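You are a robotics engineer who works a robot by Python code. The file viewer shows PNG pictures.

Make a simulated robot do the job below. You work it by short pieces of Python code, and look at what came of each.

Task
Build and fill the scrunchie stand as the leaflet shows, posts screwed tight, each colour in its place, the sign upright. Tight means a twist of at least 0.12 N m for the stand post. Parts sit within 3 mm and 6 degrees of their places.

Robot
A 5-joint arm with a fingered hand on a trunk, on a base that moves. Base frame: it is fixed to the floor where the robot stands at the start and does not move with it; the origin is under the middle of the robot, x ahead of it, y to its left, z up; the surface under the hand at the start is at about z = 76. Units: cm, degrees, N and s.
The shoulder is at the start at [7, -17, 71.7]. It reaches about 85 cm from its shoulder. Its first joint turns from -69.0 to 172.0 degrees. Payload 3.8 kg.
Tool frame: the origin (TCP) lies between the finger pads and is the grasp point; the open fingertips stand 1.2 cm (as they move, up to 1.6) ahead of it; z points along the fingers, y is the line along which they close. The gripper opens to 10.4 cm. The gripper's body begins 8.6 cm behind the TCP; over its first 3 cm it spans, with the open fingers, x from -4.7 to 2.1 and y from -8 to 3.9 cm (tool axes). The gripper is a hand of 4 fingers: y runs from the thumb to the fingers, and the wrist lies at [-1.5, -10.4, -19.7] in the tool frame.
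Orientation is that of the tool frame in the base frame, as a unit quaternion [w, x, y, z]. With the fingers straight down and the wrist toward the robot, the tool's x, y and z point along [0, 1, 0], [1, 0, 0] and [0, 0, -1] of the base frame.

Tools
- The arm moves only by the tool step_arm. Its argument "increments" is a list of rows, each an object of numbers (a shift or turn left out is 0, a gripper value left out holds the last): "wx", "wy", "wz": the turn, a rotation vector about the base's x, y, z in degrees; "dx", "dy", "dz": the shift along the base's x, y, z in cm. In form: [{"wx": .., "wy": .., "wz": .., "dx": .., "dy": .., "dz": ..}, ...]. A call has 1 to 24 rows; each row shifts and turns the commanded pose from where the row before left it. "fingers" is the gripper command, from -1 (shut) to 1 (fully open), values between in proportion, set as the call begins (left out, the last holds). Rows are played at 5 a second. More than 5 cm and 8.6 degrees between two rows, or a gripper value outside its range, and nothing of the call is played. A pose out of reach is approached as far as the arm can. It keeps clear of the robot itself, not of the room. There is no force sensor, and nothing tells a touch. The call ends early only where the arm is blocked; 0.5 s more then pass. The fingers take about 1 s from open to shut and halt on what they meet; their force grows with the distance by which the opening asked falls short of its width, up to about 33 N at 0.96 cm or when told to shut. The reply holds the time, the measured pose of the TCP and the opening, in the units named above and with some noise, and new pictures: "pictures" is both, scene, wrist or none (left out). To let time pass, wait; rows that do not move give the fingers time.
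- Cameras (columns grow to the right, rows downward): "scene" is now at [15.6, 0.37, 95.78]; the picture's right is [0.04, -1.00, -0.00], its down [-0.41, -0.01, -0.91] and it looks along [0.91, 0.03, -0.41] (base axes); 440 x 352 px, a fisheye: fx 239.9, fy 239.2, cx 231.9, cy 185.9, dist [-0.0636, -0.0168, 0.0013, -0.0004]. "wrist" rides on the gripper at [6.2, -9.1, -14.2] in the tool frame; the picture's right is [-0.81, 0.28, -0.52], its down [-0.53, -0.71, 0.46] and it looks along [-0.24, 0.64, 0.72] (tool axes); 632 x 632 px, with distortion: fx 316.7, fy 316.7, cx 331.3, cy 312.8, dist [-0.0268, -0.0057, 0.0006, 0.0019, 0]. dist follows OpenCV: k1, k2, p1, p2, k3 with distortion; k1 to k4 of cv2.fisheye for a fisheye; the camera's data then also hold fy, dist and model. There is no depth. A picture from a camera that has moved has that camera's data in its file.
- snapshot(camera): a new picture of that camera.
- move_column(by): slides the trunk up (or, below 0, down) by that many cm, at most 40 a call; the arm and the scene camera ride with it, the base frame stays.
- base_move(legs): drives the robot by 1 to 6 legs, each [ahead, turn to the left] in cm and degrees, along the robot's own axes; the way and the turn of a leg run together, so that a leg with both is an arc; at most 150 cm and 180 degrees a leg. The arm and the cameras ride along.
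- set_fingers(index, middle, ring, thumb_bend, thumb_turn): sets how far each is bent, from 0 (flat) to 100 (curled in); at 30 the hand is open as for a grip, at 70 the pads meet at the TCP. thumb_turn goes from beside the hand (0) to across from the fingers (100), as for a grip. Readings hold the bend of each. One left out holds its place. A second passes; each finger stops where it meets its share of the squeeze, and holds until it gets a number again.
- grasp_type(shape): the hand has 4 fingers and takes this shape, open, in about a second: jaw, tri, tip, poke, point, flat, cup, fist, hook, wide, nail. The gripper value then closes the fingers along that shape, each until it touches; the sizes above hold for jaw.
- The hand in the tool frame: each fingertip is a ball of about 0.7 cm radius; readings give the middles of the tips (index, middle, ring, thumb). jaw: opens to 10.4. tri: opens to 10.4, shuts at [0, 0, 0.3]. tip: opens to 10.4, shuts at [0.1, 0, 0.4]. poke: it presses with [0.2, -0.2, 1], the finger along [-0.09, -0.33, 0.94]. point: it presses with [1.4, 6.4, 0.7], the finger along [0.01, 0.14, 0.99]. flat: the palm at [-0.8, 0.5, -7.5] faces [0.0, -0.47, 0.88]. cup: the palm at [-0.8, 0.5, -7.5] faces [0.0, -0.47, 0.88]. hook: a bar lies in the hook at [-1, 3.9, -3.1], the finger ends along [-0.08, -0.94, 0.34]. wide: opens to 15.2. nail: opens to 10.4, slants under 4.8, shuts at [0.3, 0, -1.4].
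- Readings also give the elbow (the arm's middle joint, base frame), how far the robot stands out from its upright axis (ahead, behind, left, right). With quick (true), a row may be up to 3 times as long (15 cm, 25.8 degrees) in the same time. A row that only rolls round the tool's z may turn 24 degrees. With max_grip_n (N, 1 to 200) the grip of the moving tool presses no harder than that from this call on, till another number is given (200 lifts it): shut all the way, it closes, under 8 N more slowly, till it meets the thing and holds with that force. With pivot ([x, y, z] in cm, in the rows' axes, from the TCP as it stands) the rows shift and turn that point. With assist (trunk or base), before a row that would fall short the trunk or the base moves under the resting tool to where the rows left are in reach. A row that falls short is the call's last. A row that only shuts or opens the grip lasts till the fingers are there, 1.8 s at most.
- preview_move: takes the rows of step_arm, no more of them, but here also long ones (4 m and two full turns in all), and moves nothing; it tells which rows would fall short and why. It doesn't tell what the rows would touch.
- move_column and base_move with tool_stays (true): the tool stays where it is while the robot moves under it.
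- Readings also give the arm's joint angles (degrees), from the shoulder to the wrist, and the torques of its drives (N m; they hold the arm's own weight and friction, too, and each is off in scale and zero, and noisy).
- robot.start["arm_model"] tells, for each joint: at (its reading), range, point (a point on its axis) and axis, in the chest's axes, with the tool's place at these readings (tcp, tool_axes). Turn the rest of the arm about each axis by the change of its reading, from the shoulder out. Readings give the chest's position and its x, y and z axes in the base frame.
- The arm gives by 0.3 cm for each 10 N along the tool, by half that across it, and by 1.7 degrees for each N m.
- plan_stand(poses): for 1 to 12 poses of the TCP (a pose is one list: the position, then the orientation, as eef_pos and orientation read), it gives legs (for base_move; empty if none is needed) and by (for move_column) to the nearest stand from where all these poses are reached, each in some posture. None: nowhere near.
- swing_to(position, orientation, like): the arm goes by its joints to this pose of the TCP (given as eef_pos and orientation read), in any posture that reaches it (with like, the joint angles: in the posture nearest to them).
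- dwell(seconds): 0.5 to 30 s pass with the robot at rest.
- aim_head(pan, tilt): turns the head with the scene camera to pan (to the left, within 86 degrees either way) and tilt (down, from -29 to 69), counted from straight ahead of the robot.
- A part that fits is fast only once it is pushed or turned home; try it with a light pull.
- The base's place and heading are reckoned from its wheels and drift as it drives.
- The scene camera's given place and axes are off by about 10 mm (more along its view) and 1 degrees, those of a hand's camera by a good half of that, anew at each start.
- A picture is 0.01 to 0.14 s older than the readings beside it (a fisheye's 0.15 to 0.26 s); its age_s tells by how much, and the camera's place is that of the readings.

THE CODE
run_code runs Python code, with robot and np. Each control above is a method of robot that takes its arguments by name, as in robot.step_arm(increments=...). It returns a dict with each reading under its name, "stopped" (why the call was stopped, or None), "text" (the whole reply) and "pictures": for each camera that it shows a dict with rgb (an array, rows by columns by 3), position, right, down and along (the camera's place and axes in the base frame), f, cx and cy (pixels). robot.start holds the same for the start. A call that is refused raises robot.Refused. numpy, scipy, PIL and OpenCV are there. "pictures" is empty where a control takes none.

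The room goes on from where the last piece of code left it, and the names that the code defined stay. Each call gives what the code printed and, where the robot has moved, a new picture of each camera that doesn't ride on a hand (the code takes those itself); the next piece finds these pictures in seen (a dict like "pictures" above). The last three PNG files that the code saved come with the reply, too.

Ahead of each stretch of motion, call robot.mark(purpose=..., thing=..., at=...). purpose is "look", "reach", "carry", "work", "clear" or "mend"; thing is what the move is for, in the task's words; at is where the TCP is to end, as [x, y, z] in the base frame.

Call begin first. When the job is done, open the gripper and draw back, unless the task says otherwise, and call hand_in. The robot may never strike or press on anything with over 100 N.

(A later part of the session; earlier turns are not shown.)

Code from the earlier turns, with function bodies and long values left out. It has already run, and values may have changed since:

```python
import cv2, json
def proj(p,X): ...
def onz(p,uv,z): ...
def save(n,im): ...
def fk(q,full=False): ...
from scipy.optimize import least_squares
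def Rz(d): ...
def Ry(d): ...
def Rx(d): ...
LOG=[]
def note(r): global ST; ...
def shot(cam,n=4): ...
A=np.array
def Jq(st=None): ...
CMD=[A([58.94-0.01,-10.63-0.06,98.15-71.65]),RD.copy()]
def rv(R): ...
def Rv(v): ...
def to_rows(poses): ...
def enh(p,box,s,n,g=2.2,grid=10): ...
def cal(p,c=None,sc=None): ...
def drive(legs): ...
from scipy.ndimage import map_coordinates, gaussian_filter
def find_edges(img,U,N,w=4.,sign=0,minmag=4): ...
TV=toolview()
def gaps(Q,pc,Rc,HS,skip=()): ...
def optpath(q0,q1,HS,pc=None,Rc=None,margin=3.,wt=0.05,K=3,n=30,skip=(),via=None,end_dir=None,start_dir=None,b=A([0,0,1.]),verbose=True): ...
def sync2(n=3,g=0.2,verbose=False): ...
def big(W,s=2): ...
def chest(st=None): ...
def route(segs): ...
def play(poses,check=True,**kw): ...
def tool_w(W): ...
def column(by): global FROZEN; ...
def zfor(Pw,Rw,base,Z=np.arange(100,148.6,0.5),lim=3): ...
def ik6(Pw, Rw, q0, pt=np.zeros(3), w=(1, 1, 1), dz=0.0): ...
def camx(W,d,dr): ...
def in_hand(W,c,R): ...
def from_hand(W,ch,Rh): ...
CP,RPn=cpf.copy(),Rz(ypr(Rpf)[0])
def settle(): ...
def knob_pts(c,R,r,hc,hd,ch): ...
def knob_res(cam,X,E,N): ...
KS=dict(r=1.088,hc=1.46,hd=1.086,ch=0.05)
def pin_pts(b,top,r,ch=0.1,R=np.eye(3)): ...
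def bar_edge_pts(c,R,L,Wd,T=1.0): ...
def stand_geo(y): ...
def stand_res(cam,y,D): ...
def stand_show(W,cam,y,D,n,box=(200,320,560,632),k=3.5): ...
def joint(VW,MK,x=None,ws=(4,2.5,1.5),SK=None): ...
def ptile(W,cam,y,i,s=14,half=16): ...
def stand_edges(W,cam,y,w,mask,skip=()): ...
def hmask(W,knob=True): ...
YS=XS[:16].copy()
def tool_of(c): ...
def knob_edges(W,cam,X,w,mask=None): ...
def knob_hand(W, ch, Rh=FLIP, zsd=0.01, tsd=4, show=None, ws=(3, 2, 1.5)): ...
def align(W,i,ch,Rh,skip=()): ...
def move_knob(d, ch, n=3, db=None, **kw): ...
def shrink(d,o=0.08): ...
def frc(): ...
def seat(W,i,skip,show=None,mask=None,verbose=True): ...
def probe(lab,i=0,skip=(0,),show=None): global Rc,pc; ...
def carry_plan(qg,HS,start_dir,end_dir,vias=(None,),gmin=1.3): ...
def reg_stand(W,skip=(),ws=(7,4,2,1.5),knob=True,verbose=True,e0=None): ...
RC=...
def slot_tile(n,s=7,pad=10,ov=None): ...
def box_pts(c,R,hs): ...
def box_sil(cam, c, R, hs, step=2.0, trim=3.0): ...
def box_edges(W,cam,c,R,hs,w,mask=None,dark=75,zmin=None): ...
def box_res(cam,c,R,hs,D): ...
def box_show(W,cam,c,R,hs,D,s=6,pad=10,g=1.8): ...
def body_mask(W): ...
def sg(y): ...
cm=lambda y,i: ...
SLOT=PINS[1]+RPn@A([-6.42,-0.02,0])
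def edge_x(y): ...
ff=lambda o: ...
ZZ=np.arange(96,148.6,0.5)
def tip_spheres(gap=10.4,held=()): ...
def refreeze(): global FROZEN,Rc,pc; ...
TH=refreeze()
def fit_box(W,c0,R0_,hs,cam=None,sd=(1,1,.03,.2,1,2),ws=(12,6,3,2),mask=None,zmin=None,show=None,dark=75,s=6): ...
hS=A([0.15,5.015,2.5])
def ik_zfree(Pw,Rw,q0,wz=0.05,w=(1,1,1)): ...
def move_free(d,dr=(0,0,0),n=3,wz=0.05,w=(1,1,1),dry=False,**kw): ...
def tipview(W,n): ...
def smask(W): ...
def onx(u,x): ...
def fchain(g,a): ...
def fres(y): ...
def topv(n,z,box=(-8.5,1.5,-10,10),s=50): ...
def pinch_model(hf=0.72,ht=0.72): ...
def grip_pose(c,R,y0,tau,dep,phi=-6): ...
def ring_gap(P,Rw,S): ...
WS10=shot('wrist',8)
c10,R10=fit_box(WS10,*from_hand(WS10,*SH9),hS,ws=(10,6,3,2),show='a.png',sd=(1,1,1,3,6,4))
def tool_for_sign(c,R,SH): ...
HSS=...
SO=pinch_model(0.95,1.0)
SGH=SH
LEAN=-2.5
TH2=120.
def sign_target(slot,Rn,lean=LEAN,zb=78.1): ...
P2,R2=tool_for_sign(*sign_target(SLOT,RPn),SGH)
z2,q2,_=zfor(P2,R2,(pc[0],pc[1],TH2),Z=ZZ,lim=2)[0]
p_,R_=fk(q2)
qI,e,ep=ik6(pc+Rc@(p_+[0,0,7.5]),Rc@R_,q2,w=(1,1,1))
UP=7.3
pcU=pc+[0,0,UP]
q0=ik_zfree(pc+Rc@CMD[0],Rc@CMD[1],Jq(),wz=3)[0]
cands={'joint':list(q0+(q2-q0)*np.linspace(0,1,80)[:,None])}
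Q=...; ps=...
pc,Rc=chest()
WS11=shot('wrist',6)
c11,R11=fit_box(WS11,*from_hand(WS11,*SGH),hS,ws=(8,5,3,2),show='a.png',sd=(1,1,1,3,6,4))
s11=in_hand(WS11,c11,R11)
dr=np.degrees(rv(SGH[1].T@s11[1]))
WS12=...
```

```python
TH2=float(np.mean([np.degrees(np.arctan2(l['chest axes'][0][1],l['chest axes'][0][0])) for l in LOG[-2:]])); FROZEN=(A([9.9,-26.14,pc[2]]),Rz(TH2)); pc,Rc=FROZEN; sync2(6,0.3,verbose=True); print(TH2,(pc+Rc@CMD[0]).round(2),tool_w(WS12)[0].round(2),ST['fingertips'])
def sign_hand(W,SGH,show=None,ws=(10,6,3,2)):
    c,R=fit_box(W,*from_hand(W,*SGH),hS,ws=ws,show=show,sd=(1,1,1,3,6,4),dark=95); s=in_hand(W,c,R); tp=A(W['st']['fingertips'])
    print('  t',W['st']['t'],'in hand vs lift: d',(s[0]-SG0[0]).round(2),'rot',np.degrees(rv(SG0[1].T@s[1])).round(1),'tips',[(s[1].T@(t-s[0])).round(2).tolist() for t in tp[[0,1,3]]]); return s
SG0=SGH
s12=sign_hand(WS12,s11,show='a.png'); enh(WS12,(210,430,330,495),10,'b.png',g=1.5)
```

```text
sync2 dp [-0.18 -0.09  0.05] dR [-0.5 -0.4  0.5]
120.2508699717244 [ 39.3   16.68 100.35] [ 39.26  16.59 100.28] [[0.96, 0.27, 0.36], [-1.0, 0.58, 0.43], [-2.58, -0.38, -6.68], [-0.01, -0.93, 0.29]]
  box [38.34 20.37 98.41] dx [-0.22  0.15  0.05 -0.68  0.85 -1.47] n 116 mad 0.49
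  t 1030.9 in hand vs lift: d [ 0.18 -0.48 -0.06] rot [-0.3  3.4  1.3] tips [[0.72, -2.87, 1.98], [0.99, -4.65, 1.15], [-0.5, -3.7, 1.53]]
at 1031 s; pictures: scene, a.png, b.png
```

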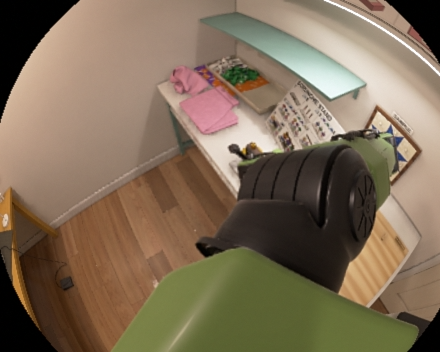

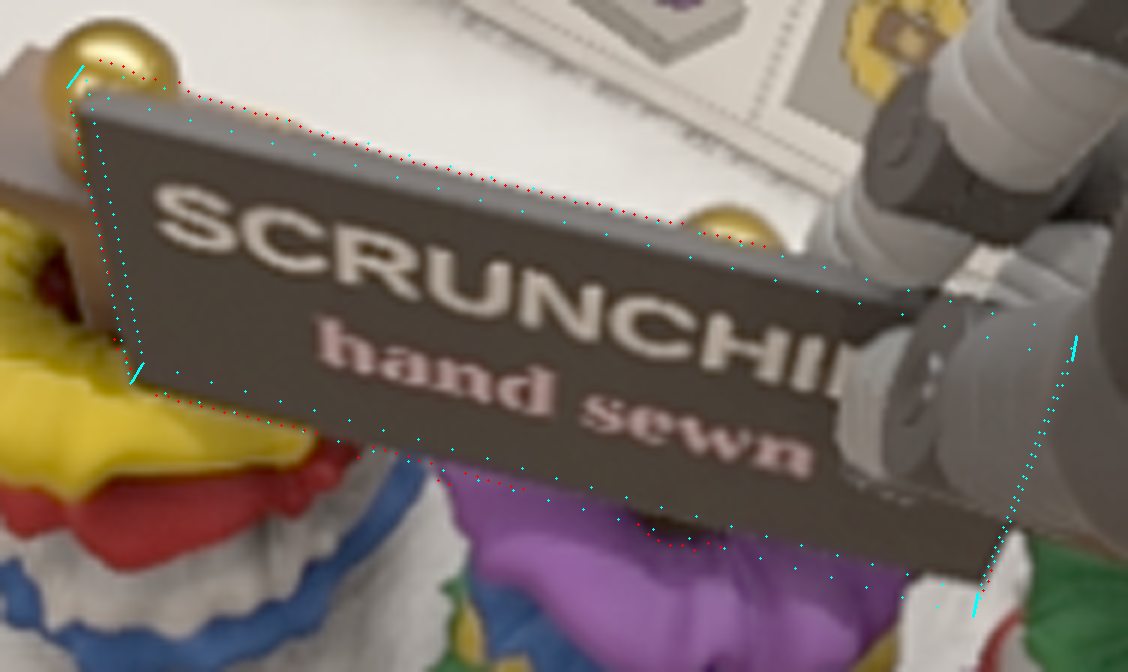

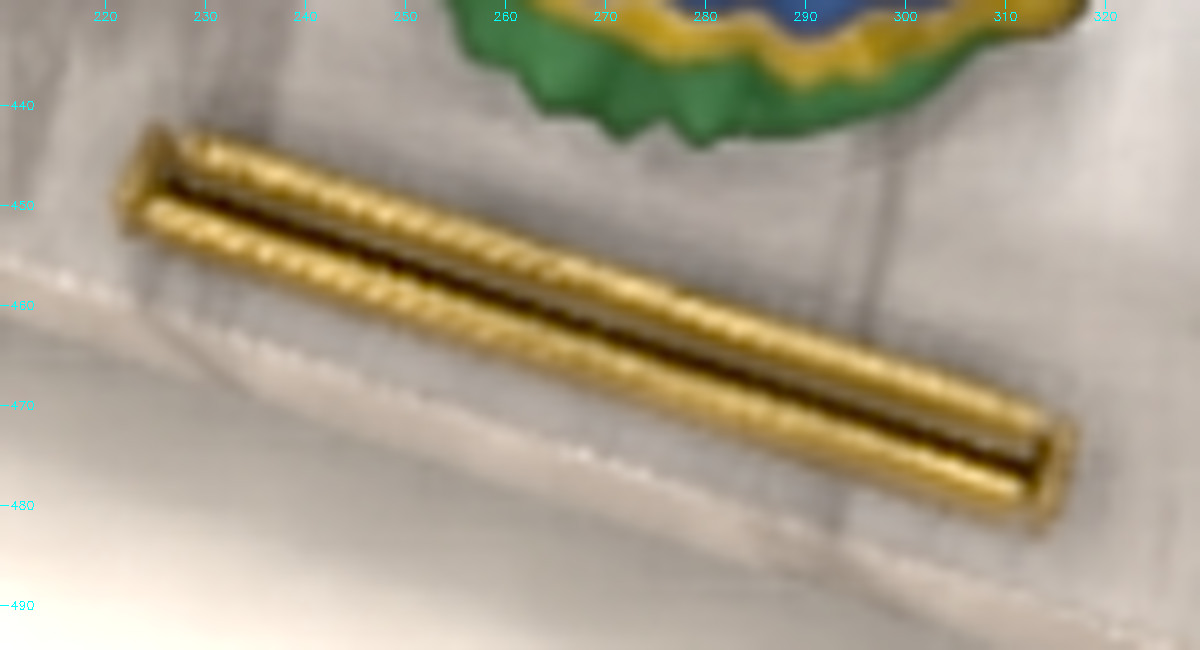

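```python
from scipy.ndimage import map_coordinates
def gsamp(im,u): return map_coordinates(im,[u[:,1],u[:,0]],order=1,mode='nearest')
yy,zz=np.meshgrid(np.arange(-2.3,4.75,0.04),np.arange(-1.6,2.1,0.05)); FP=np.c_[0*yy.ravel()-0.15,yy.ravel(),zz.ravel()]
gray=lambda W,s:gaussian_filter(W['rgbf'][...,0],s)
def face_mask(W):
    m=np.zeros((632,632),np.uint8); cv2.fillPoly(m,[A([[313,355],[330,345],[400,330],[400,420],[313,392]],np.int32)],1); return m
refs=[(WS10,c10,R10),(WS11,c11,R11)]
TEX={s:np.mean([gsamp(gray(W,s),proj(cal(W),c+FP@R.T)) for W,c,R in refs[:1]],0) for s in (2.0,0.7)}
u=proj(cal(WS10),c10+FP@R10.T).round().astype(int); keep=face_mask(WS10)[u[:,1],u[:,0]]==0; FP=FP[keep]; TEX={s:t[keep] for s,t in TEX.items()}
def sign_track(W,S0,show=None,edges=True,verbose=True,zcut=None):
    cam=TV; tp=A(W['st']['fingertips']); geo=lambda y:(S0[0]+y[:3],S0[1]@Rv(np.radians(y[3:6]))); x=np.zeros(6); sel=np.ones(len(FP),bool) if zcut is None else FP[:,2]>zcut
    def tex(y,im,T):
        c,R=geo(y); v=gsamp(im,proj(cam,c+FP[sel]@R.T)); M=np.c_[v,np.ones(len(v)),FP[sel,1:]]; k=np.linalg.lstsq(M,T[sel],rcond=None)[0]; return (M@k-T[sel])/25.
    for s in (2.0,0.7):
        im=gray(W,s); x=least_squares(lambda y:np.r_[tex(y,im,TEX[s]),y/A([.5,.5,.5,3,5,5])],x,diff_step=None,x_scale=[.1,.1,.1,1,1,1],jac='3-point').x
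    xt=x.copy(); D=None
    if edges:
        for w in (2.0,1.5):
            P,T=box_sil(cam,*geo(x),hS); c,R=geo(x); X=c+(P*hS)@R.T; U=proj(cam,X); t=proj(cam,X+0.02*T@R.T)-U; N=np.c_[t[:,1],-t[:,0]]; N/=np.linalg.norm(N,axis=1,keepdims=True); N*=np.sign(((U-proj(cam,c))*N).sum(1))[:,None]
            E,ok=find_edges(gaussian_filter(W['rgbf'],(0.4,0.4,0)),U,N,w+0.5,minmag=6); Ui=np.clip(U.round().astype(int),0,631); ok&=body_mask(W)[Ui[:,1],Ui[:,0]]==0
            if zcut is not None: ok&=P[:,2]*2.5>zcut
            D=(P,E,N,ok); x=least_squares(lambda y:np.r_[tex(y,im,TEX[0.7])*0.6,np.arcsinh(box_res(cam,*geo(y),hS,D)/0.3)*0.6,y/A([.5,.5,.5,3,5,5])],x,x_scale=[.1,.1,.1,1,1,1],jac='3-point').x
    s=geo(x)
    if verbose: print('  t',W['st']['t'],'vs lift: d',(s[0]-SG0[0]).round(2),'rot',np.degrees(rv(SG0[1].T@s[1])).round(1),'(text only',np.degrees(rv(SG0[1].T@geo(xt)[1])).round(1),') tips',[(s[1].T@(t-s[0])).round(2).tolist() for t in tp[[0,1,3]]],'rms',round(np.std(tex(x,im,TEX[0.7]))*25,1))
    if show: save(show,box_show(W,cam,*s,hS,D,6))
    return s
for W,S0 in ((WS10,SG0),(WS11,s11)): sign_track(W,S0)
s12=sign_track(WS12,s12,show='a.png')
cam=cal(WS12); print(onz(cam,[(220.5,450.5),(225.3,441.5),(314.2,482),(317.5,472)],78.95).round(2),SLOT.round(2))
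```

```text
t 1022.7 vs lift: d [-0.  0.  0.] rot [-0.  0.  0.] (text only [0. 0. 0.] ) tips [[0.63, -2.81, 1.85], [0.57, -4.41, 1.4], [-0.8, -3.61, 1.77]] rms 0.0
  t 1027.7 vs lift: d [ 0.02 -0.23  0.04] rot [0.2 2.8 2.6] (text only [0.2 2.7 2.5] ) tips [[0.55, -2.75, 1.98], [0.65, -4.53, 1.3], [-0.73, -3.45, 1.74]] rms 2.7
  t 1030.9 vs lift: d [ 0.07 -0.34  0.01] rot [0.9 1.9 4.3] (text only [0.9 1.8 4.3] ) tips [[0.48, -2.78, 2.11], [0.63, -4.58, 1.31], [-0.8, -3.55, 1.71]] rms 2.8
[[38.16 25.68 78.95]
 [39.21 25.74 78.95]
 [39.07 14.99 78.95]
 [40.15 15.02 78.95]] [39.05 20.38 78.95]
at 1031 s; pictures: a.png
```

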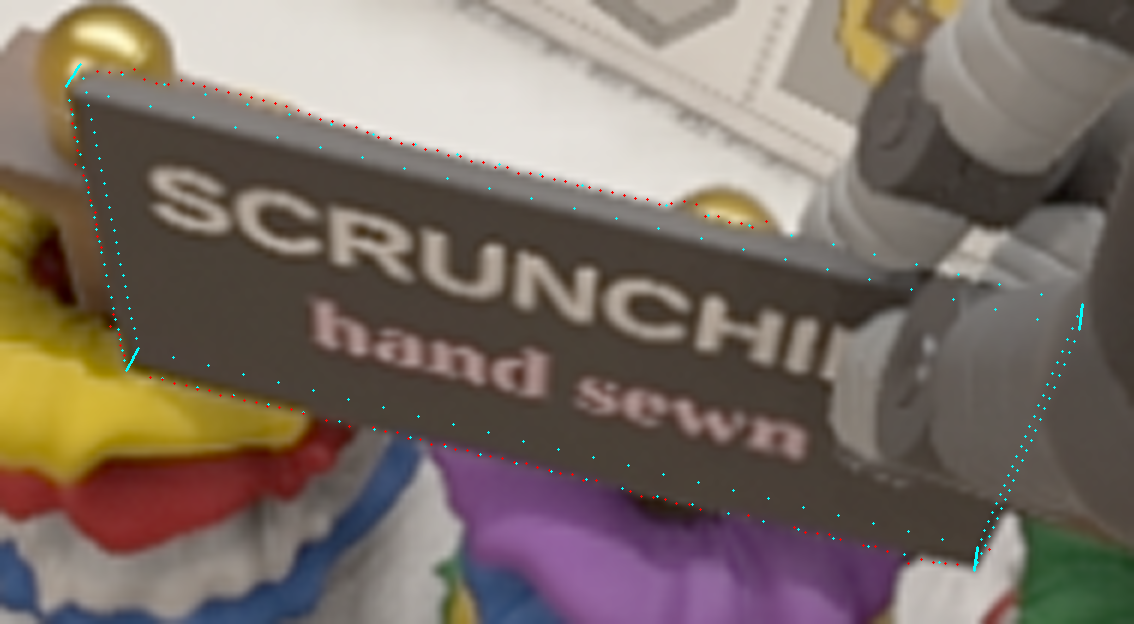

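```python
def slot_prof(W,cam,S,Rn,z=78.95,ys=np.arange(-4,4.01,0.1),xs=np.arange(-1.5,1.5,0.01)):
    XX,YY=np.meshgrid(xs,ys); P=A([S[0],S[1],z])+np.c_[XX.ravel(),YY.ravel(),0*XX.ravel()]@Rn.T; u=proj(cam,P); v=np.stack([map_coordinates(W['rgbf'][...,k],[u[:,1],u[:,0]],order=3,mode='nearest') for k in range(3)],-1).reshape(len(ys),len(xs),3).mean(0)
    d=Rn.T@(cam['position']-[S[0],S[1],z]); return xs,v,d[0]/d[2]
SL2=A([39.15,20.36,78.95]); RN2=Rz(5.0); rows=[]
for n,cam,S,Rn in [(n,RC[n],SLOT,RPn) for n in ('WK38','WK37','WK26','WK0','WK10','WK6')]+[('WS12',cal(WS12),SL2,RN2)]:
    xs,v,sl=slot_prof(globals()[n],cam,S,Rn); im=np.repeat(np.repeat((255*(np.clip(v,0,255)/255)**0.7).astype(np.uint8)[None],150,0),4,1).copy()
    for k,col in ((0,(255,0,0)),(2,(0,0,255))): cv2.polylines(im,[np.c_[np.arange(len(xs))*4+2,148-v[:,k]*0.7].astype(np.int32)],False,col,1)
    cv2.putText(im,'%s slope %.2f'%(n,sl),(5,15),0,0.5,(0,0,0),1)
    for x_ in np.arange(-1.4,1.5,0.1): X_=int((x_+1.5)*400); cv2.line(im,(X_,0),(X_,14 if abs(round(x_*2)-x_*2)<0.01 else 6),(0,255,255),1)
    rows.append(im); g_=np.gradient(v[:,0]); from scipy.signal import find_peaks
    pk,_=find_peaks(abs(g_),height=0.8,distance=8); print(n,round(sl,2),[(round(xs[i],2),round(g_[i],1)) for i in pk])
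save('a.png',np.vstack(rows))
```

```text
WK38 -0.17 [(np.float64(-1.43), np.float32(2.0)), (np.float64(-1.15), np.float32(-1.4)), (np.float64(-0.51), np.float32(1.7)), (np.float64(-0.21), np.float32(-6.3)), (np.float64(0.1), np.float32(3.5)), (np.float64(0.28), np.float32(3.8)), (np.float64(0.55), np.float32(-4.0)), (np.float64(0.83), np.float32(1.2)), (np.float64(1.02), np.float32(0.9))]
WK37 -0.2 [(np.float64(-1.29), np.float32(2.1)), (np.float64(-0.95), np.float32(-1.8)), (np.float64(-0.31), np.float32(2.0)), (np.float64(-0.02), np.float32(-7.0)), (np.float64(0.27), np.float32(4.0)), (np.float64(0.47), np.float32(4.0)), (np.float64(0.72), np.float32(-4.8)), (np.float64(1.03), np.float32(1.2)), (np.float64(1.19), np.float32(0.9))]
WK26 -0.14 [(np.float64(-1.4), np.float32(3.5)), (np.float64(-1.24), np.float32(-1.6)), (np.float64(-1.15), np.float32(-1.4)), (np.float64(-0.97), np.float32(-1.2)), (np.float64(-0.62), np.float32(1.0)), (np.float64(-0.38), np.float32(1.4)), (np.float64(-0.26), np.float32(-7.5)), (np.float64(0.08), np.float32(4.7)), (np.float64(0.27), np.float32(2.7)), (np.float64(0.51), np.float32(-5.4)), (np.float64(0.67), np.float32(1.6)), (np.float64(0.92), np.float32(1.6)), (np.float64(1.06), np.float32(1.5))]
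WK0 -0.15 [(np.float64(-1.42), np.float32(3.5)), (np.float64(-1.26), np.float32(-1.5)), (np.float64(-1.15), np.float32(-1.6)), (np.float64(-0.99), np.float32(-1.3)), (np.float64(-0.62), np.float32(1.1)), (np.float64(-0.39), np.float32(1.1)), (np.float64(-0.26), np.float32(-7.3)), (np.float64(0.07), np.float32(4.7)), (np.float64(0.26), np.float32(2.7)), (np.float64(0.51), np.float32(-5.7)), (np.float64(0.67), np.float32(1.6)), (np.float64(0.9), np.float32(1.6)), (np.float64(1.03), np.float32(1.4))]
WK10 -0.19 [(np.float64(-1.32), np.float32(-1.5)), (np.float64(-1.2), np.float32(-1.0)), (np.float64(-1.09), np.float32(-0.9)), (np.float64(-0.96), np.float32(-1.0)), (np.float64(-0.65), np.float32(1.5)), (np.float64(-0.54), np.float32(-0.9)), (np.float64(-0.26), np.float32(-6.3)), (np.float64(0.02), np.float32(4.6)), (np.float64(0.22), np.float32(1.7)), (np.float64(0.49), np.float32(-3.1)), (np.float64(0.77), np.float32(1.7))]
WK6 -0.19 [(np.float64(-1.31), np.float32(-1.6)), (np.float64(-0.96), np.float32(-0.9)), (np.float64(-0.63), np.float32(1.2)), (np.float64(-0.52), np.float32(-1.1)), (np.float64(-0.25), np.float32(-5.8)), (np.float64(0.04), np.float32(4.0)), (np.float64(0.25), np.float32(1.8)), (np.float64(0.5), np.float32(-3.1)), (np.float64(0.77), np.float32(1.5))]
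WS12 -0.32 [(np.float64(-1.29), np.float32(-1.9)), (np.float64(-0.78), np.float32(-1.1)), (np.float64(-0.5), np.float32(2.1)), (np.float64(-0.23), np.float32(-6.8)), (np.float64(-0.02), np.float32(3.1)), (np.float64(0.3), np.float32(4.7)), (np.float64(0.52), np.float32(-5.0)), (np.float64(1.05), np.float32(1.0))]
at 1031 s; pictures: a.png
```

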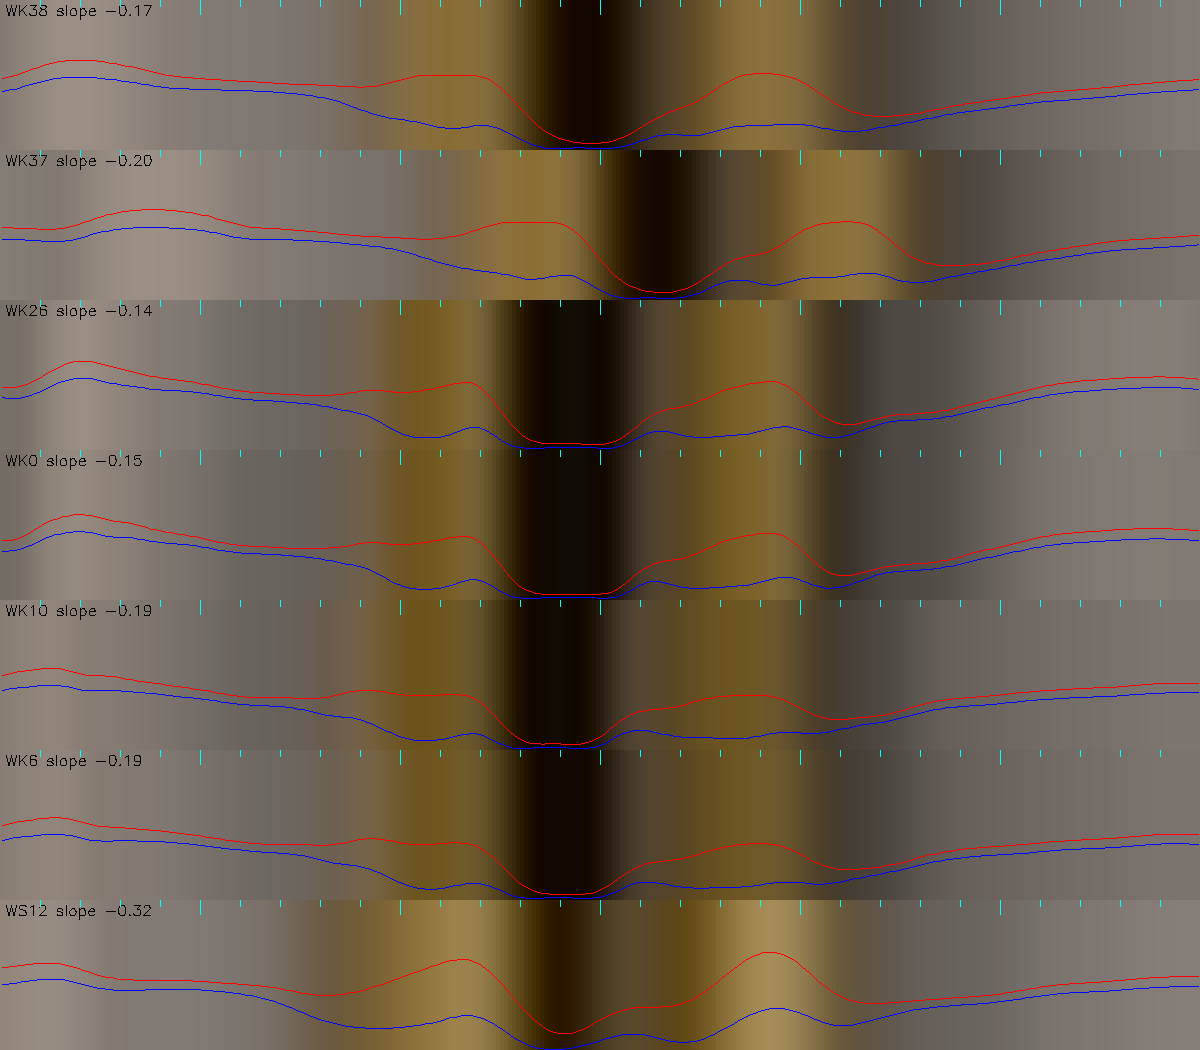

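```python
def slot_fit(W,S,Rn,cam=None,back=True,verbose=True,win=0.35):
    cam=cal(W) if cam is None else cam; S=A(S,float).copy()
    for it in range(2):
        E=[]
        for yc in np.arange(-4,4.1,1.0):
            xs,v,_=slot_prof(W,cam,S,Rn,ys=np.arange(yc-0.5,yc+0.5,0.1)); g_=gaussian_filter(np.gradient(v[:,0]),2)
            for x0,k in ((-0.225,0),(0.535,1))[:2 if back else 1]:
                m=np.nonzero(abs(xs-x0)<(win if it==0 else 0.12))[0]; i=m[g_[m].argmin()]
                if g_[i]<-1.5: j=np.arange(i-6,i+7); w_=np.maximum(-g_[j]+0.6*g_[i],0); E.append((yc,(xs[j]*w_).sum()/w_.sum()-x0,k))
        E=A(E); so=least_squares(lambda p:(p[0]+p[1]*E[:,0]-E[:,1])/0.02,[0,0],loss='cauchy'); S+=Rn@A([so.x[0],0,0]); Rn=Rn@Rz(-np.degrees(so.x[1]))
        ye=[]
        for sg_ in (1,-1):
            ys=sg_*np.arange(4.9,6.0,0.01); XX,YY=np.meshgrid(np.arange(-0.4,0.41 if back else 0.01,0.05),ys); u=proj(cam,S+np.c_[XX.ravel(),YY.ravel(),0*XX.ravel()]@Rn.T); v=np.stack([map_coordinates(W['rgbf'][...,k],[u[:,1],u[:,0]],order=3,mode='nearest') for k in range(3)],-1).reshape(len(ys),-1,3).mean(1)
            g_=gaussian_filter(np.gradient(v[:,2]),2); i=int(np.clip(g_.argmax(),7,len(ys)-8)); j=np.arange(i-7,i+8); w_=np.maximum(g_[j]-0.6*g_[i],0); ye.append((ys[j]*w_).sum()/w_.sum())
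        S+=Rn@A([0,np.mean(ye),0])
    if verbose: print('  slot',S.round(2),'yaw',round(float(np.degrees(np.arctan2(Rn[1,0],Rn[0,0]))),2),'len',round(ye[0]-ye[1],2),'n',len(E),'res',[round(float(np.median(so.fun[E[:,2]==k]))*0.02,3) for k in set(E[:,2])])
    return S,Rn
for n in ('WK0','WK26','WK38'): slot_fit(globals()[n],SLOT,RPn,RC[n])
SL2,RN2=slot_fit(WS12,SL2,RN2)
def sign_rel(W,s,S,Rn):
    c,R=from_hand(W,*s); B=[Rn.T@(c+R@A([0,y_,-2.5])-S) for y_ in (-5.015,5.015)]; r=np.degrees(rv(Rn.T@R)); print('  near corner',B[0].round(2),'far corner',B[1].round(2),'roll/lean/yaw',r.round(1)); return B,r
sign_rel(WS12,s12,SL2,RN2)
def spin(s,dy,pv=A([0,-3.6,1.7])):
    R=s[1]@Rz(dy); return s[0]+s[1]@pv-R@pv,R
SL0=SLOT+RPn@A([-0.025,0,0])
def old(P,Rw): return SL0+RPn@RN2.T@(P-SL2),RPn@RN2.T@Rw      # into the frame of my stand model
def place_pose(s,lean,roll,zb,off=(0,0),yaw=0.):
    # near bottom corner at the slot's near end, zb above the rail tops
    R=RN2@Rz(yaw)@Rx(roll)@Ry(lean); b=SL2+RN2@A([off[0],-5.015+off[1],zb]); return tool_for_sign(b+R@A([0,5.015,2.5]),R,s)
SM=pinch_model(0.5,0.93)
for dy in (0,2,4,6):
    for lean in (-1,-3):
        P2,R2=place_pose(spin(s12,dy),lean,0,-0.85); print(dy,lean,ring_gap(*old(P2,R2),SM),ring_gap(*old(P2+[0,0,.3],R2),SO),[(round(float(z),1),q.round(0).tolist()) for z,q,s in zfor(P2,R2,(pc[0],pc[1],TH2),Z=ZZ,lim=0)])
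```

```text
slot [39.02 20.4  78.95] yaw 5.61 len 10.94 n 18 res [0.004, -0.004]
  slot [39.03 20.36 78.95] yaw 5.68 len 10.94 n 18 res [0.004, -0.003]
  slot [39.08 20.25 78.95] yaw 5.38 len 11.11 n 18 res [-0.005, 0.004]
  slot [39.15 20.34 78.95] yaw 5.25 len 10.92 n 18 res [-0.004, 0.002]
  near corner [-0.17 -4.91 16.75] far corner [-1.08  5.08 16.97] roll/lean/yaw [ 1.3 -0.5  5.2]
0 -1 {'L': 9.56, 'M': 0.82, 'R': 0.82, 'bar': 2.13} {'L': 9.41, 'M': 0.65, 'R': 0.67, 'bar': 1.94} [(125.8, [-39.0, 52.0, 127.0, -106.0, 156.0])]
0 -3 {'L': 9.62, 'M': 1.02, 'R': 1.05, 'bar': 2.48} {'L': 9.47, 'M': 0.84, 'R': 0.88, 'bar': 2.24} [(124.0, [-39.0, 53.0, 130.0, -110.0, 156.0])]
2 -1 {'L': 9.57, 'M': 0.9, 'R': 0.85, 'bar': 2.19} {'L': 9.44, 'M': 0.73, 'R': 0.68, 'bar': 1.99} [(126.0, [-38.0, 50.0, 126.0, -107.0, 156.0])]
2 -3 {'L': 9.63, 'M': 1.1, 'R': 1.07, 'bar': 2.54} {'L': 9.5, 'M': 0.91, 'R': 0.89, 'bar': 2.29} [(124.0, [-37.0, 52.0, 129.0, -112.0, 156.0])]
4 -1 {'L': 9.59, 'M': 0.99, 'R': 0.88, 'bar': 2.25} {'L': 9.47, 'M': 0.81, 'R': 0.7, 'bar': 2.04} [(126.1, [-36.0, 49.0, 125.0, -109.0, 156.0])]
4 -3 {'L': 9.65, 'M': 1.18, 'R': 1.1, 'bar': 2.6} {'L': 9.53, 'M': 0.99, 'R': 0.91, 'bar': 2.34} [(124.1, [-36.0, 50.0, 128.0, -113.0, 156.0])]
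6 -1 {'L': 9.6, 'M': 1.06, 'R': 0.91, 'bar': 2.32} {'L': 9.5, 'M': 0.89, 'R': 0.72, 'bar': 2.09} [(126.3, [-35.0, 48.0, 125.0, -110.0, 156.0])]
6 -3 {'L': 9.66, 'M': 1.25, 'R': 1.13, 'bar': 2.66} {'L': 9.56, 'M': 1.06, 'R': 0.94, 'bar': 2.4} [(124.2, [-34.0, 49.0, 128.0, -115.0, 156.0])]
at 1031 s; pictures: none, as the robot has not moved
```

```python
def goto_sign(W,s,lean,roll,off=(0,0),yaw=0.,n=3,gain=1.,dry=False):
    # relative move from the measured tool pose; height is left to the column; returns the near corner's height afterwards
    pt,Rt=tool_w(W); c,R=from_hand(W,*s); zb=(c+R@A([0,-5.015,-2.5]))[2]-78.95; P,Rw=place_pose(s,lean,roll,zb,off,yaw); dr=np.degrees(rv(Rw@Rt.T)); print('  move',(P-pt).round(2),dr.round(1))
    return zb+move_free((P-pt)*gain,dr*gain,n=n,dry=dry)
zb=goto_sign(WS12,spin(s12,1.5),-0.5,1.5,n=4); print(zb)
column(1.2-zb); pc,Rc=chest(); print(pc,ST['eef_pos'],frc())
WS13=shot('wrist',8); save('b.png',big(WS13)); s13=sign_track(WS13,spin(s12,1.5),show='a.png'); S3,R3n=slot_fit(WS13,SL2,RN2,back=False); sign_rel(WS13,s13,S3,R3n)
```

```text
move [ 0.29 -0.1   0.01] [ 0.2  0.2 -6.7]
  q [ -39.1   51.3  126.8 -106.1  158.3] z off -0.79 rot off [ 0. -0.  0.]
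15.96156131255971
[  9.9        -26.14       127.94355369] [39.4, 16.56, 84.88] [-0.5  0.2  2.6]
  t 1035.0 vs lift: d [ 0.1  -0.15  0.04] rot [0.1 3.3 1.5] (text only [0.2 3.2 1.5] ) tips [[0.63, -3.02, 1.94], [0.67, -4.49, 1.3], [-0.67, -3.54, 1.62]] rms 2.3
  slot [39.3  20.53 78.95] yaw 5.23 len 10.5 n 9 res [0.001]
  near corner [-0.17 -5.16  1.41] far corner [0.58 4.84 1.54] roll/lean/yaw [ 0.8  0.9 -4.3]
at 1035 s; pictures: scene, b.png, a.png
```

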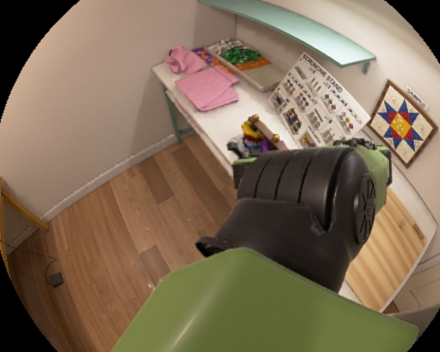

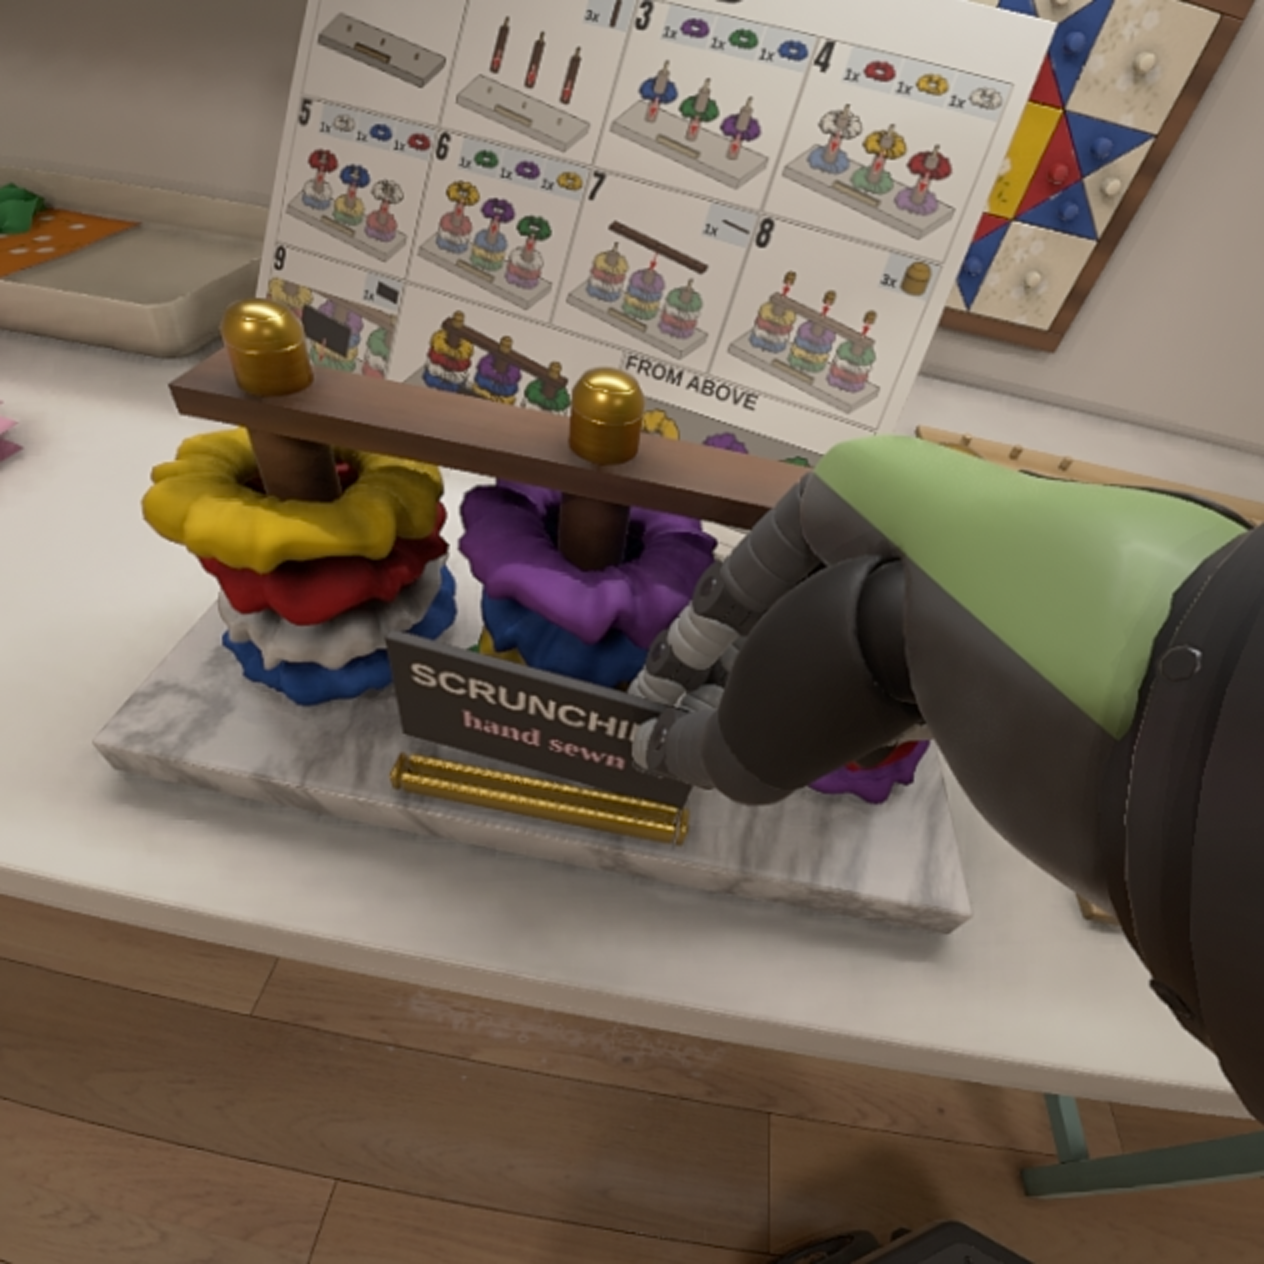

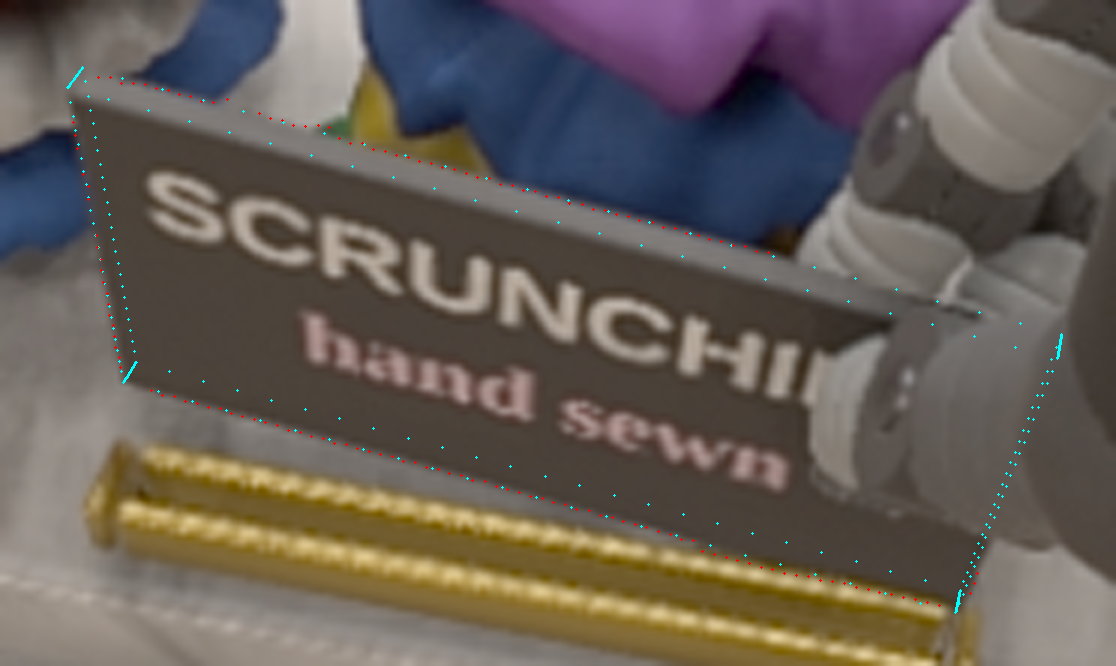

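```python
KN=[A([44.44,31.5,89.54]),A([45.5,20.98,89.54]),A([46.43,10.41,89.54])]; SLR=A([39.025,20.38,78.95]); RNR=Rz(5.6)
def slot_feats(W,cam,w,s=None):
    img=gaussian_filter(W['rgbf'],(0.4,0.4,0)); out=[]; m=body_mask(W).copy()
    if s is not None: sm=np.zeros((632,632),np.uint8); cv2.fillConvexPoly(sm,cv2.convexHull(proj(TV,box_pts(*s,hS)).round().astype(np.int32)),1); m|=cv2.dilate(sm,np.ones((5,5),np.uint8))
    ys=np.arange(-4.6,4.7,0.4); xs=np.arange(-0.42,0.43,0.12)
    for nm,P,d,n,ch,sg_ in (('front',np.c_[0*ys-0.245,ys,0*ys],[0,1,0],[1,0,0],0,-1),('back',np.c_[0*ys+0.515,ys,0*ys],[0,1,0],[1,0,0],0,-1),('left',np.c_[xs,0*xs+5.47,0*xs],[1,0,0],[0,1,0],2,1),('right',np.c_[xs,0*xs-5.47,0*xs],[1,0,0],[0,-1,0],2,1)):
        X=SLR+P@RNR.T; U=proj(cam,X); T=proj(cam,X+0.02*RNR@A(d,float))-U; N=np.c_[T[:,1],-T[:,0]]; N/=np.linalg.norm(N,axis=1,keepdims=True); N*=np.sign(((proj(cam,X+0.02*RNR@A(n,float))-U)*N).sum(1))[:,None]
        E,ok=find_edges(np.repeat(img[...,ch:ch+1],3,2),U,N,min(w,3.5),sign=sg_,minmag=5); Ui=np.clip(E.round().astype(int),0,631); ok&=m[Ui[:,1],Ui[:,0]]==0; out.append((nm,X,E,N,ok))
    return out
def reg_all(W,s=None,e0=None,ws=(6,3.5,2,2),show=None,verbose=True):
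    e=np.zeros(6) if e0 is None else A(e0,float); sd=A([.25,.25,.07,.12,.12,.4]); m=body_mask(W)
    for w in ws:
        cam=camx(W,e[:3],e[3:]); Db=[d for d in stand_edges(W,cam,YS,w,m,(0,1,2))]; KX=[knob_pts(k,np.eye(3),**KS) for k in KN[:2]]; Dk=[knob_edges(W,cam,X,w,m) for X in KX]; Ds=slot_feats(W,cam,w,s)
        def parts(y):
            c=camx(W,y[:3],y[3:]); return stand_res(c,YS,Db)+[knob_res(c,X,E[ok],N[ok]) if ok.sum() else np.zeros(0) for X,(E,N,ok) in zip(KX,Dk)]+[((E-proj(c,X))*N).sum(1)[ok] for nm,X,E,N,ok in Ds]
        wt=[0.5]*4+[0.5]*2+[1.5,1.5,1.5,1.5]
        so=least_squares(lambda y:np.r_[np.concatenate([r*k for r,k in zip(parts(y),wt)])/0.4,y/sd],e,loss='soft_l1'); e=so.x
    cam=camx(W,e[:3],e[3:])
    if verbose: print('  reg',e.round(2),[(n,len(r),round(float(np.median(r)),2)) for n,r in zip(['b0','b1','b2','b3','kL','kM','front','back','left','right'],parts(e)) if len(r)])
    if show:
        box=(180,340,360,435); k=7; im=enh(W,box,k,show,g=1.4); Pp=lambda u:(int((u[0]-box[0]+.5)*k),int((u[1]-box[1]+.5)*k))
        for nm,X,E,N,ok in Ds:
            for u in proj(cam,X): cv2.circle(im,Pp(u),1,(0,255,255),-1)
            for u in E[ok]: cv2.circle(im,Pp(u),1,(255,0,0),-1)
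        if s is not None:
            for u in proj(TV,s[0]+np.c_[np.full(30,-0.15),np.linspace(-5.015,5.015,30),np.full(30,-2.5)]@s[1].T): cv2.circle(im,Pp(u),1,(255,0,255),-1)
        save(show,im)
    return cam,e
def rel(cam,s):
    pt,Rt=tool_of(cam); c,R=pt+Rt@s[0],Rt@s[1]; B=[RNR.T@(c+R@A([0,y_,-2.5])-SLR) for y_ in (-5.015,5.015)]; r=np.degrees(rv(RNR.T@R)); print('  near corner',B[0].round(2),'far corner',B[1].round(2),'roll/lean/yaw',r.round(1),'fingers',ring_gap(pt,Rt,SM)); return B,r
cam13,e13=reg_all(WS13,s13,e0=[-0.2,0,0,0,0,0.3],show='a.png'); B,r=rel(cam13,s13)
```

```text
reg [-0.26 -0.02  0.09  0.03  0.17  0.33] [('b0', 36, -0.17), ('b1', 29, -0.34), ('b3', 8, 0.61), ('kL', 87, -0.12), ('kM', 77, 0.09), ('front', 24, -0.04), ('back', 15, 0.11), ('left', 8, -0.13), ('right', 8, -0.02)]
  near corner [-0.23 -4.95  1.46] far corner [0.53 5.05 1.6 ] roll/lean/yaw [ 0.8  1.1 -4.3] fingers {'L': 9.61, 'M': 1.12, 'R': 1.29, 'bar': 1.92}
at 1035 s; pictures: a.png
```

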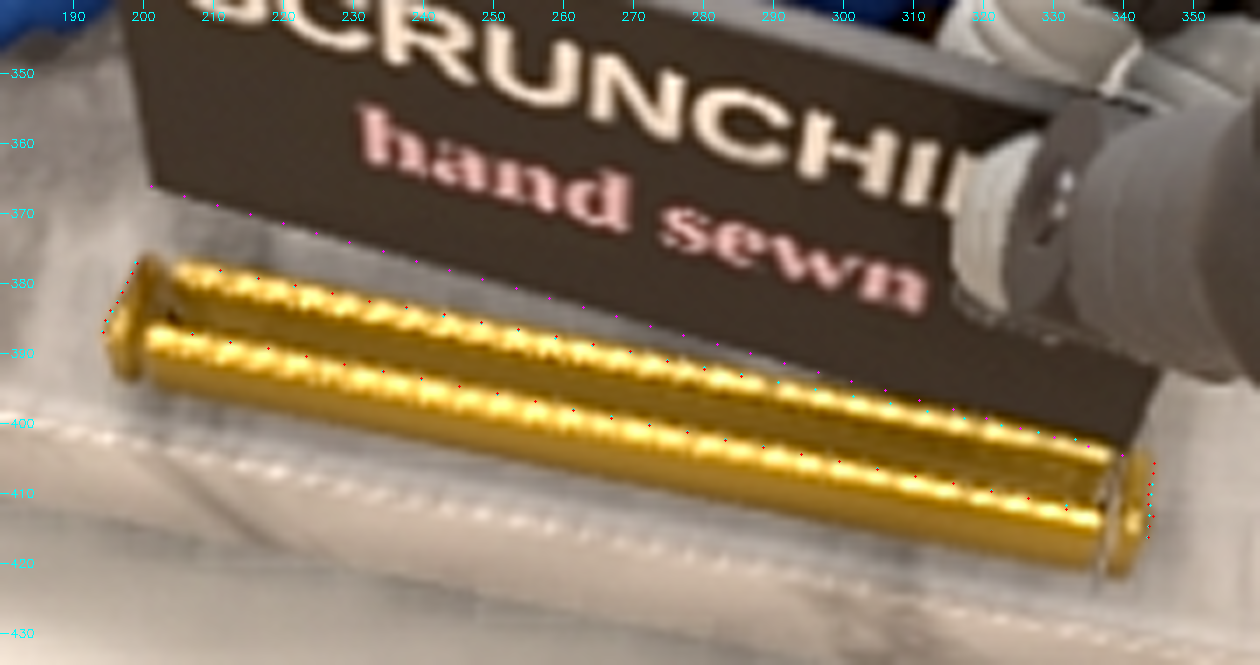

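```python
def goto_rel(cam,W,s,lean,roll,off=(0,0),yaw=0.,n=3,gain=1.,dry=False,wz=0.05,w=(1,1,1),dz=0.):
    pt,Rt=tool_of(cam); c,R=pt+Rt@s[0],Rt@s[1]; zb=(c+R@A([0,-5.015,-2.5]))[2]-78.95
    Rs_=RNR@Rz(yaw)@Rx(roll)@Ry(lean); b=SLR+RNR@A([off[0],-5.015+off[1],zb+dz]); P,Rw=tool_for_sign(b+Rs_@A([0,5.015,2.5]),Rs_,s); dr=np.degrees(rv(Rw@Rt.T)); print('  move',(P-pt).round(2),dr.round(1))
    return zb+dz+move_free((P-pt)*gain,dr*gain,n=n,dry=dry,wz=wz,w=w)
def look(s,e,show='a.png',zcut=None):
    W=shot('wrist',8); s=sign_track(W,s,zcut=zcut); cam,e=reg_all(W,s,e0=e,show=show); B,r=rel(cam,s); return W,s,cam,e,B,r
zb=goto_rel(cam13,WS13,s13,0,2.0,dry=True)
zb=goto_rel(cam13,WS13,s13,0,2.0,n=4,gain=0.92); print(zb)
column(0.5-zb); pc,Rc=chest(); print(frc(),ST['fingertips'])
WS14,s14,cam14,e14,B,r=look(s13,e13)
```

```text
move [ 0.06 -0.15  0.02] [ 1.3 -1.1  4.3]
  q [ -44.1   56.7  130.7 -105.   161.8] z off 1.78 rot off [-0.  0. -0.]
  move [ 0.06 -0.15  0.02] [ 1.3 -1.1  4.3]
  q [ -43.6   56.2  130.4 -105.1  161.4] z off 1.65 rot off [-0.  0. -0.]
3.1085903309880933
[-0.8  0.1  2. ] [[0.71, 0.53, 0.43], [-0.89, 0.61, 0.44], [-2.58, -0.38, -6.68], [0.07, -0.76, 0.36]]
  t 1037.1 vs lift: d [ 0.08 -0.19  0.04] rot [0.1 2.9 2.2] (text only [0.1 2.8 2.2] ) tips [[0.66, -3.01, 1.95], [0.67, -4.48, 1.3], [-0.66, -3.51, 1.64]] rms 2.4
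  reg [-0.18 -0.   -0.05 -0.03  0.18  0.28] [('b0', 39, -0.21), ('b1', 31, -0.37), ('b3', 7, 0.25), ('kL', 94, -0.13), ('kM', 88, 0.11), ('front', 24, 0.03), ('left', 6, 0.1), ('right', 8, -0.02)]
  near corner [-0.07 -5.16  0.43] far corner [-0.09  4.87  0.75] roll/lean/yaw [ 1.9 -0.1  0.1] fingers {'L': 9.8, 'M': 1.15, 'R': 0.75, 'bar': 2.01}
at 1037 s; pictures: scene, a.png
```

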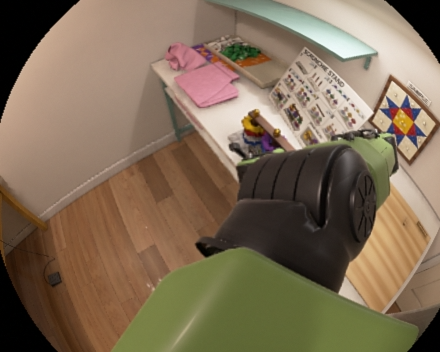

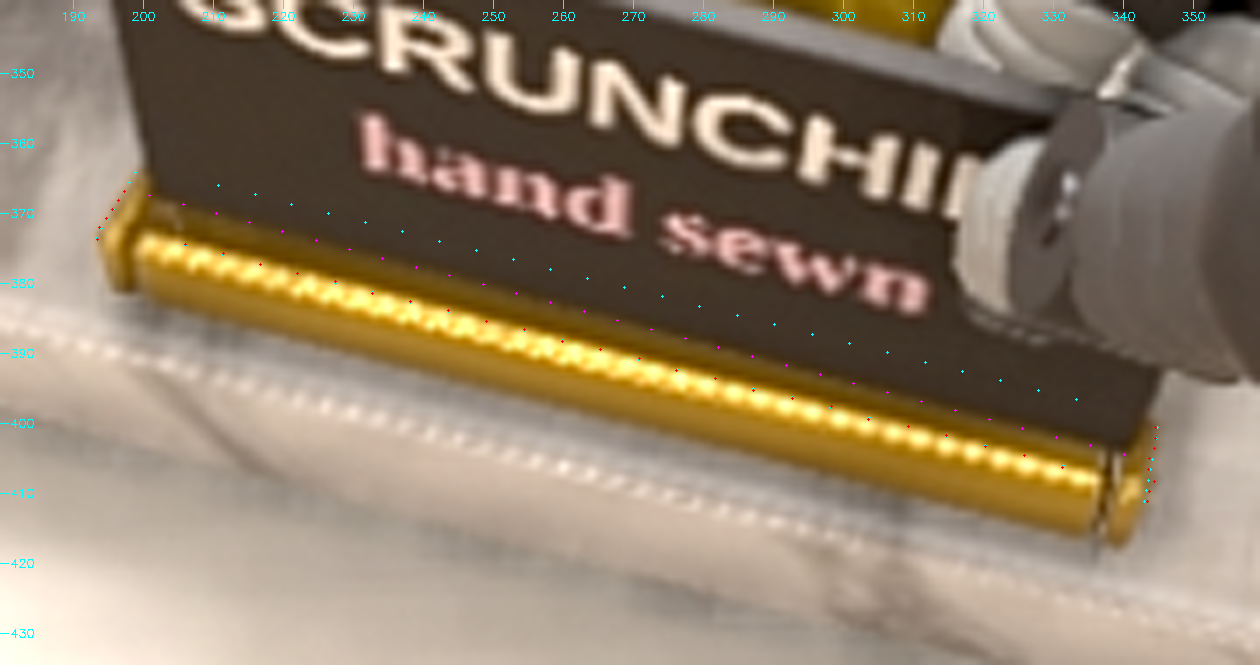

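```python
move_free(RNR@A([0.045,0.10,0]),n=2,wz=3); settle()
WS15,s15,cam15,e15,B,r=look(s14,e14)
```

```text
q [ -43.5   56.3  130.2 -105.   161.4] z off -0.01 rot off [ 0.05 -0.06  0.01]
  t 1038.3 vs lift: d [ 0.11 -0.32  0.02] rot [0.5 1.9 4.4] (text only [0.6 1.8 4.4] ) tips [[0.56, -2.79, 2.13], [0.64, -4.53, 1.3], [-0.64, -3.51, 1.65]] rms 2.8
  reg [-0.24 -0.06  0.04 -0.01  0.22  0.22] [('b0', 35, -0.2), ('b1', 30, -0.33), ('b3', 7, 0.4), ('kL', 94, -0.14), ('kM', 87, 0.14), ('front', 21, 0.05), ('left', 4, 0.51), ('right', 8, 0.18)]
  near corner [ 0.1  -4.98  0.33] far corner [-0.31  5.03  0.72] roll/lean/yaw [ 2.2 -1.1  2.3] fingers {'L': 9.67, 'M': 1.03, 'R': 0.78, 'bar': 1.97}
at 1038 s; pictures: scene, a.png
```

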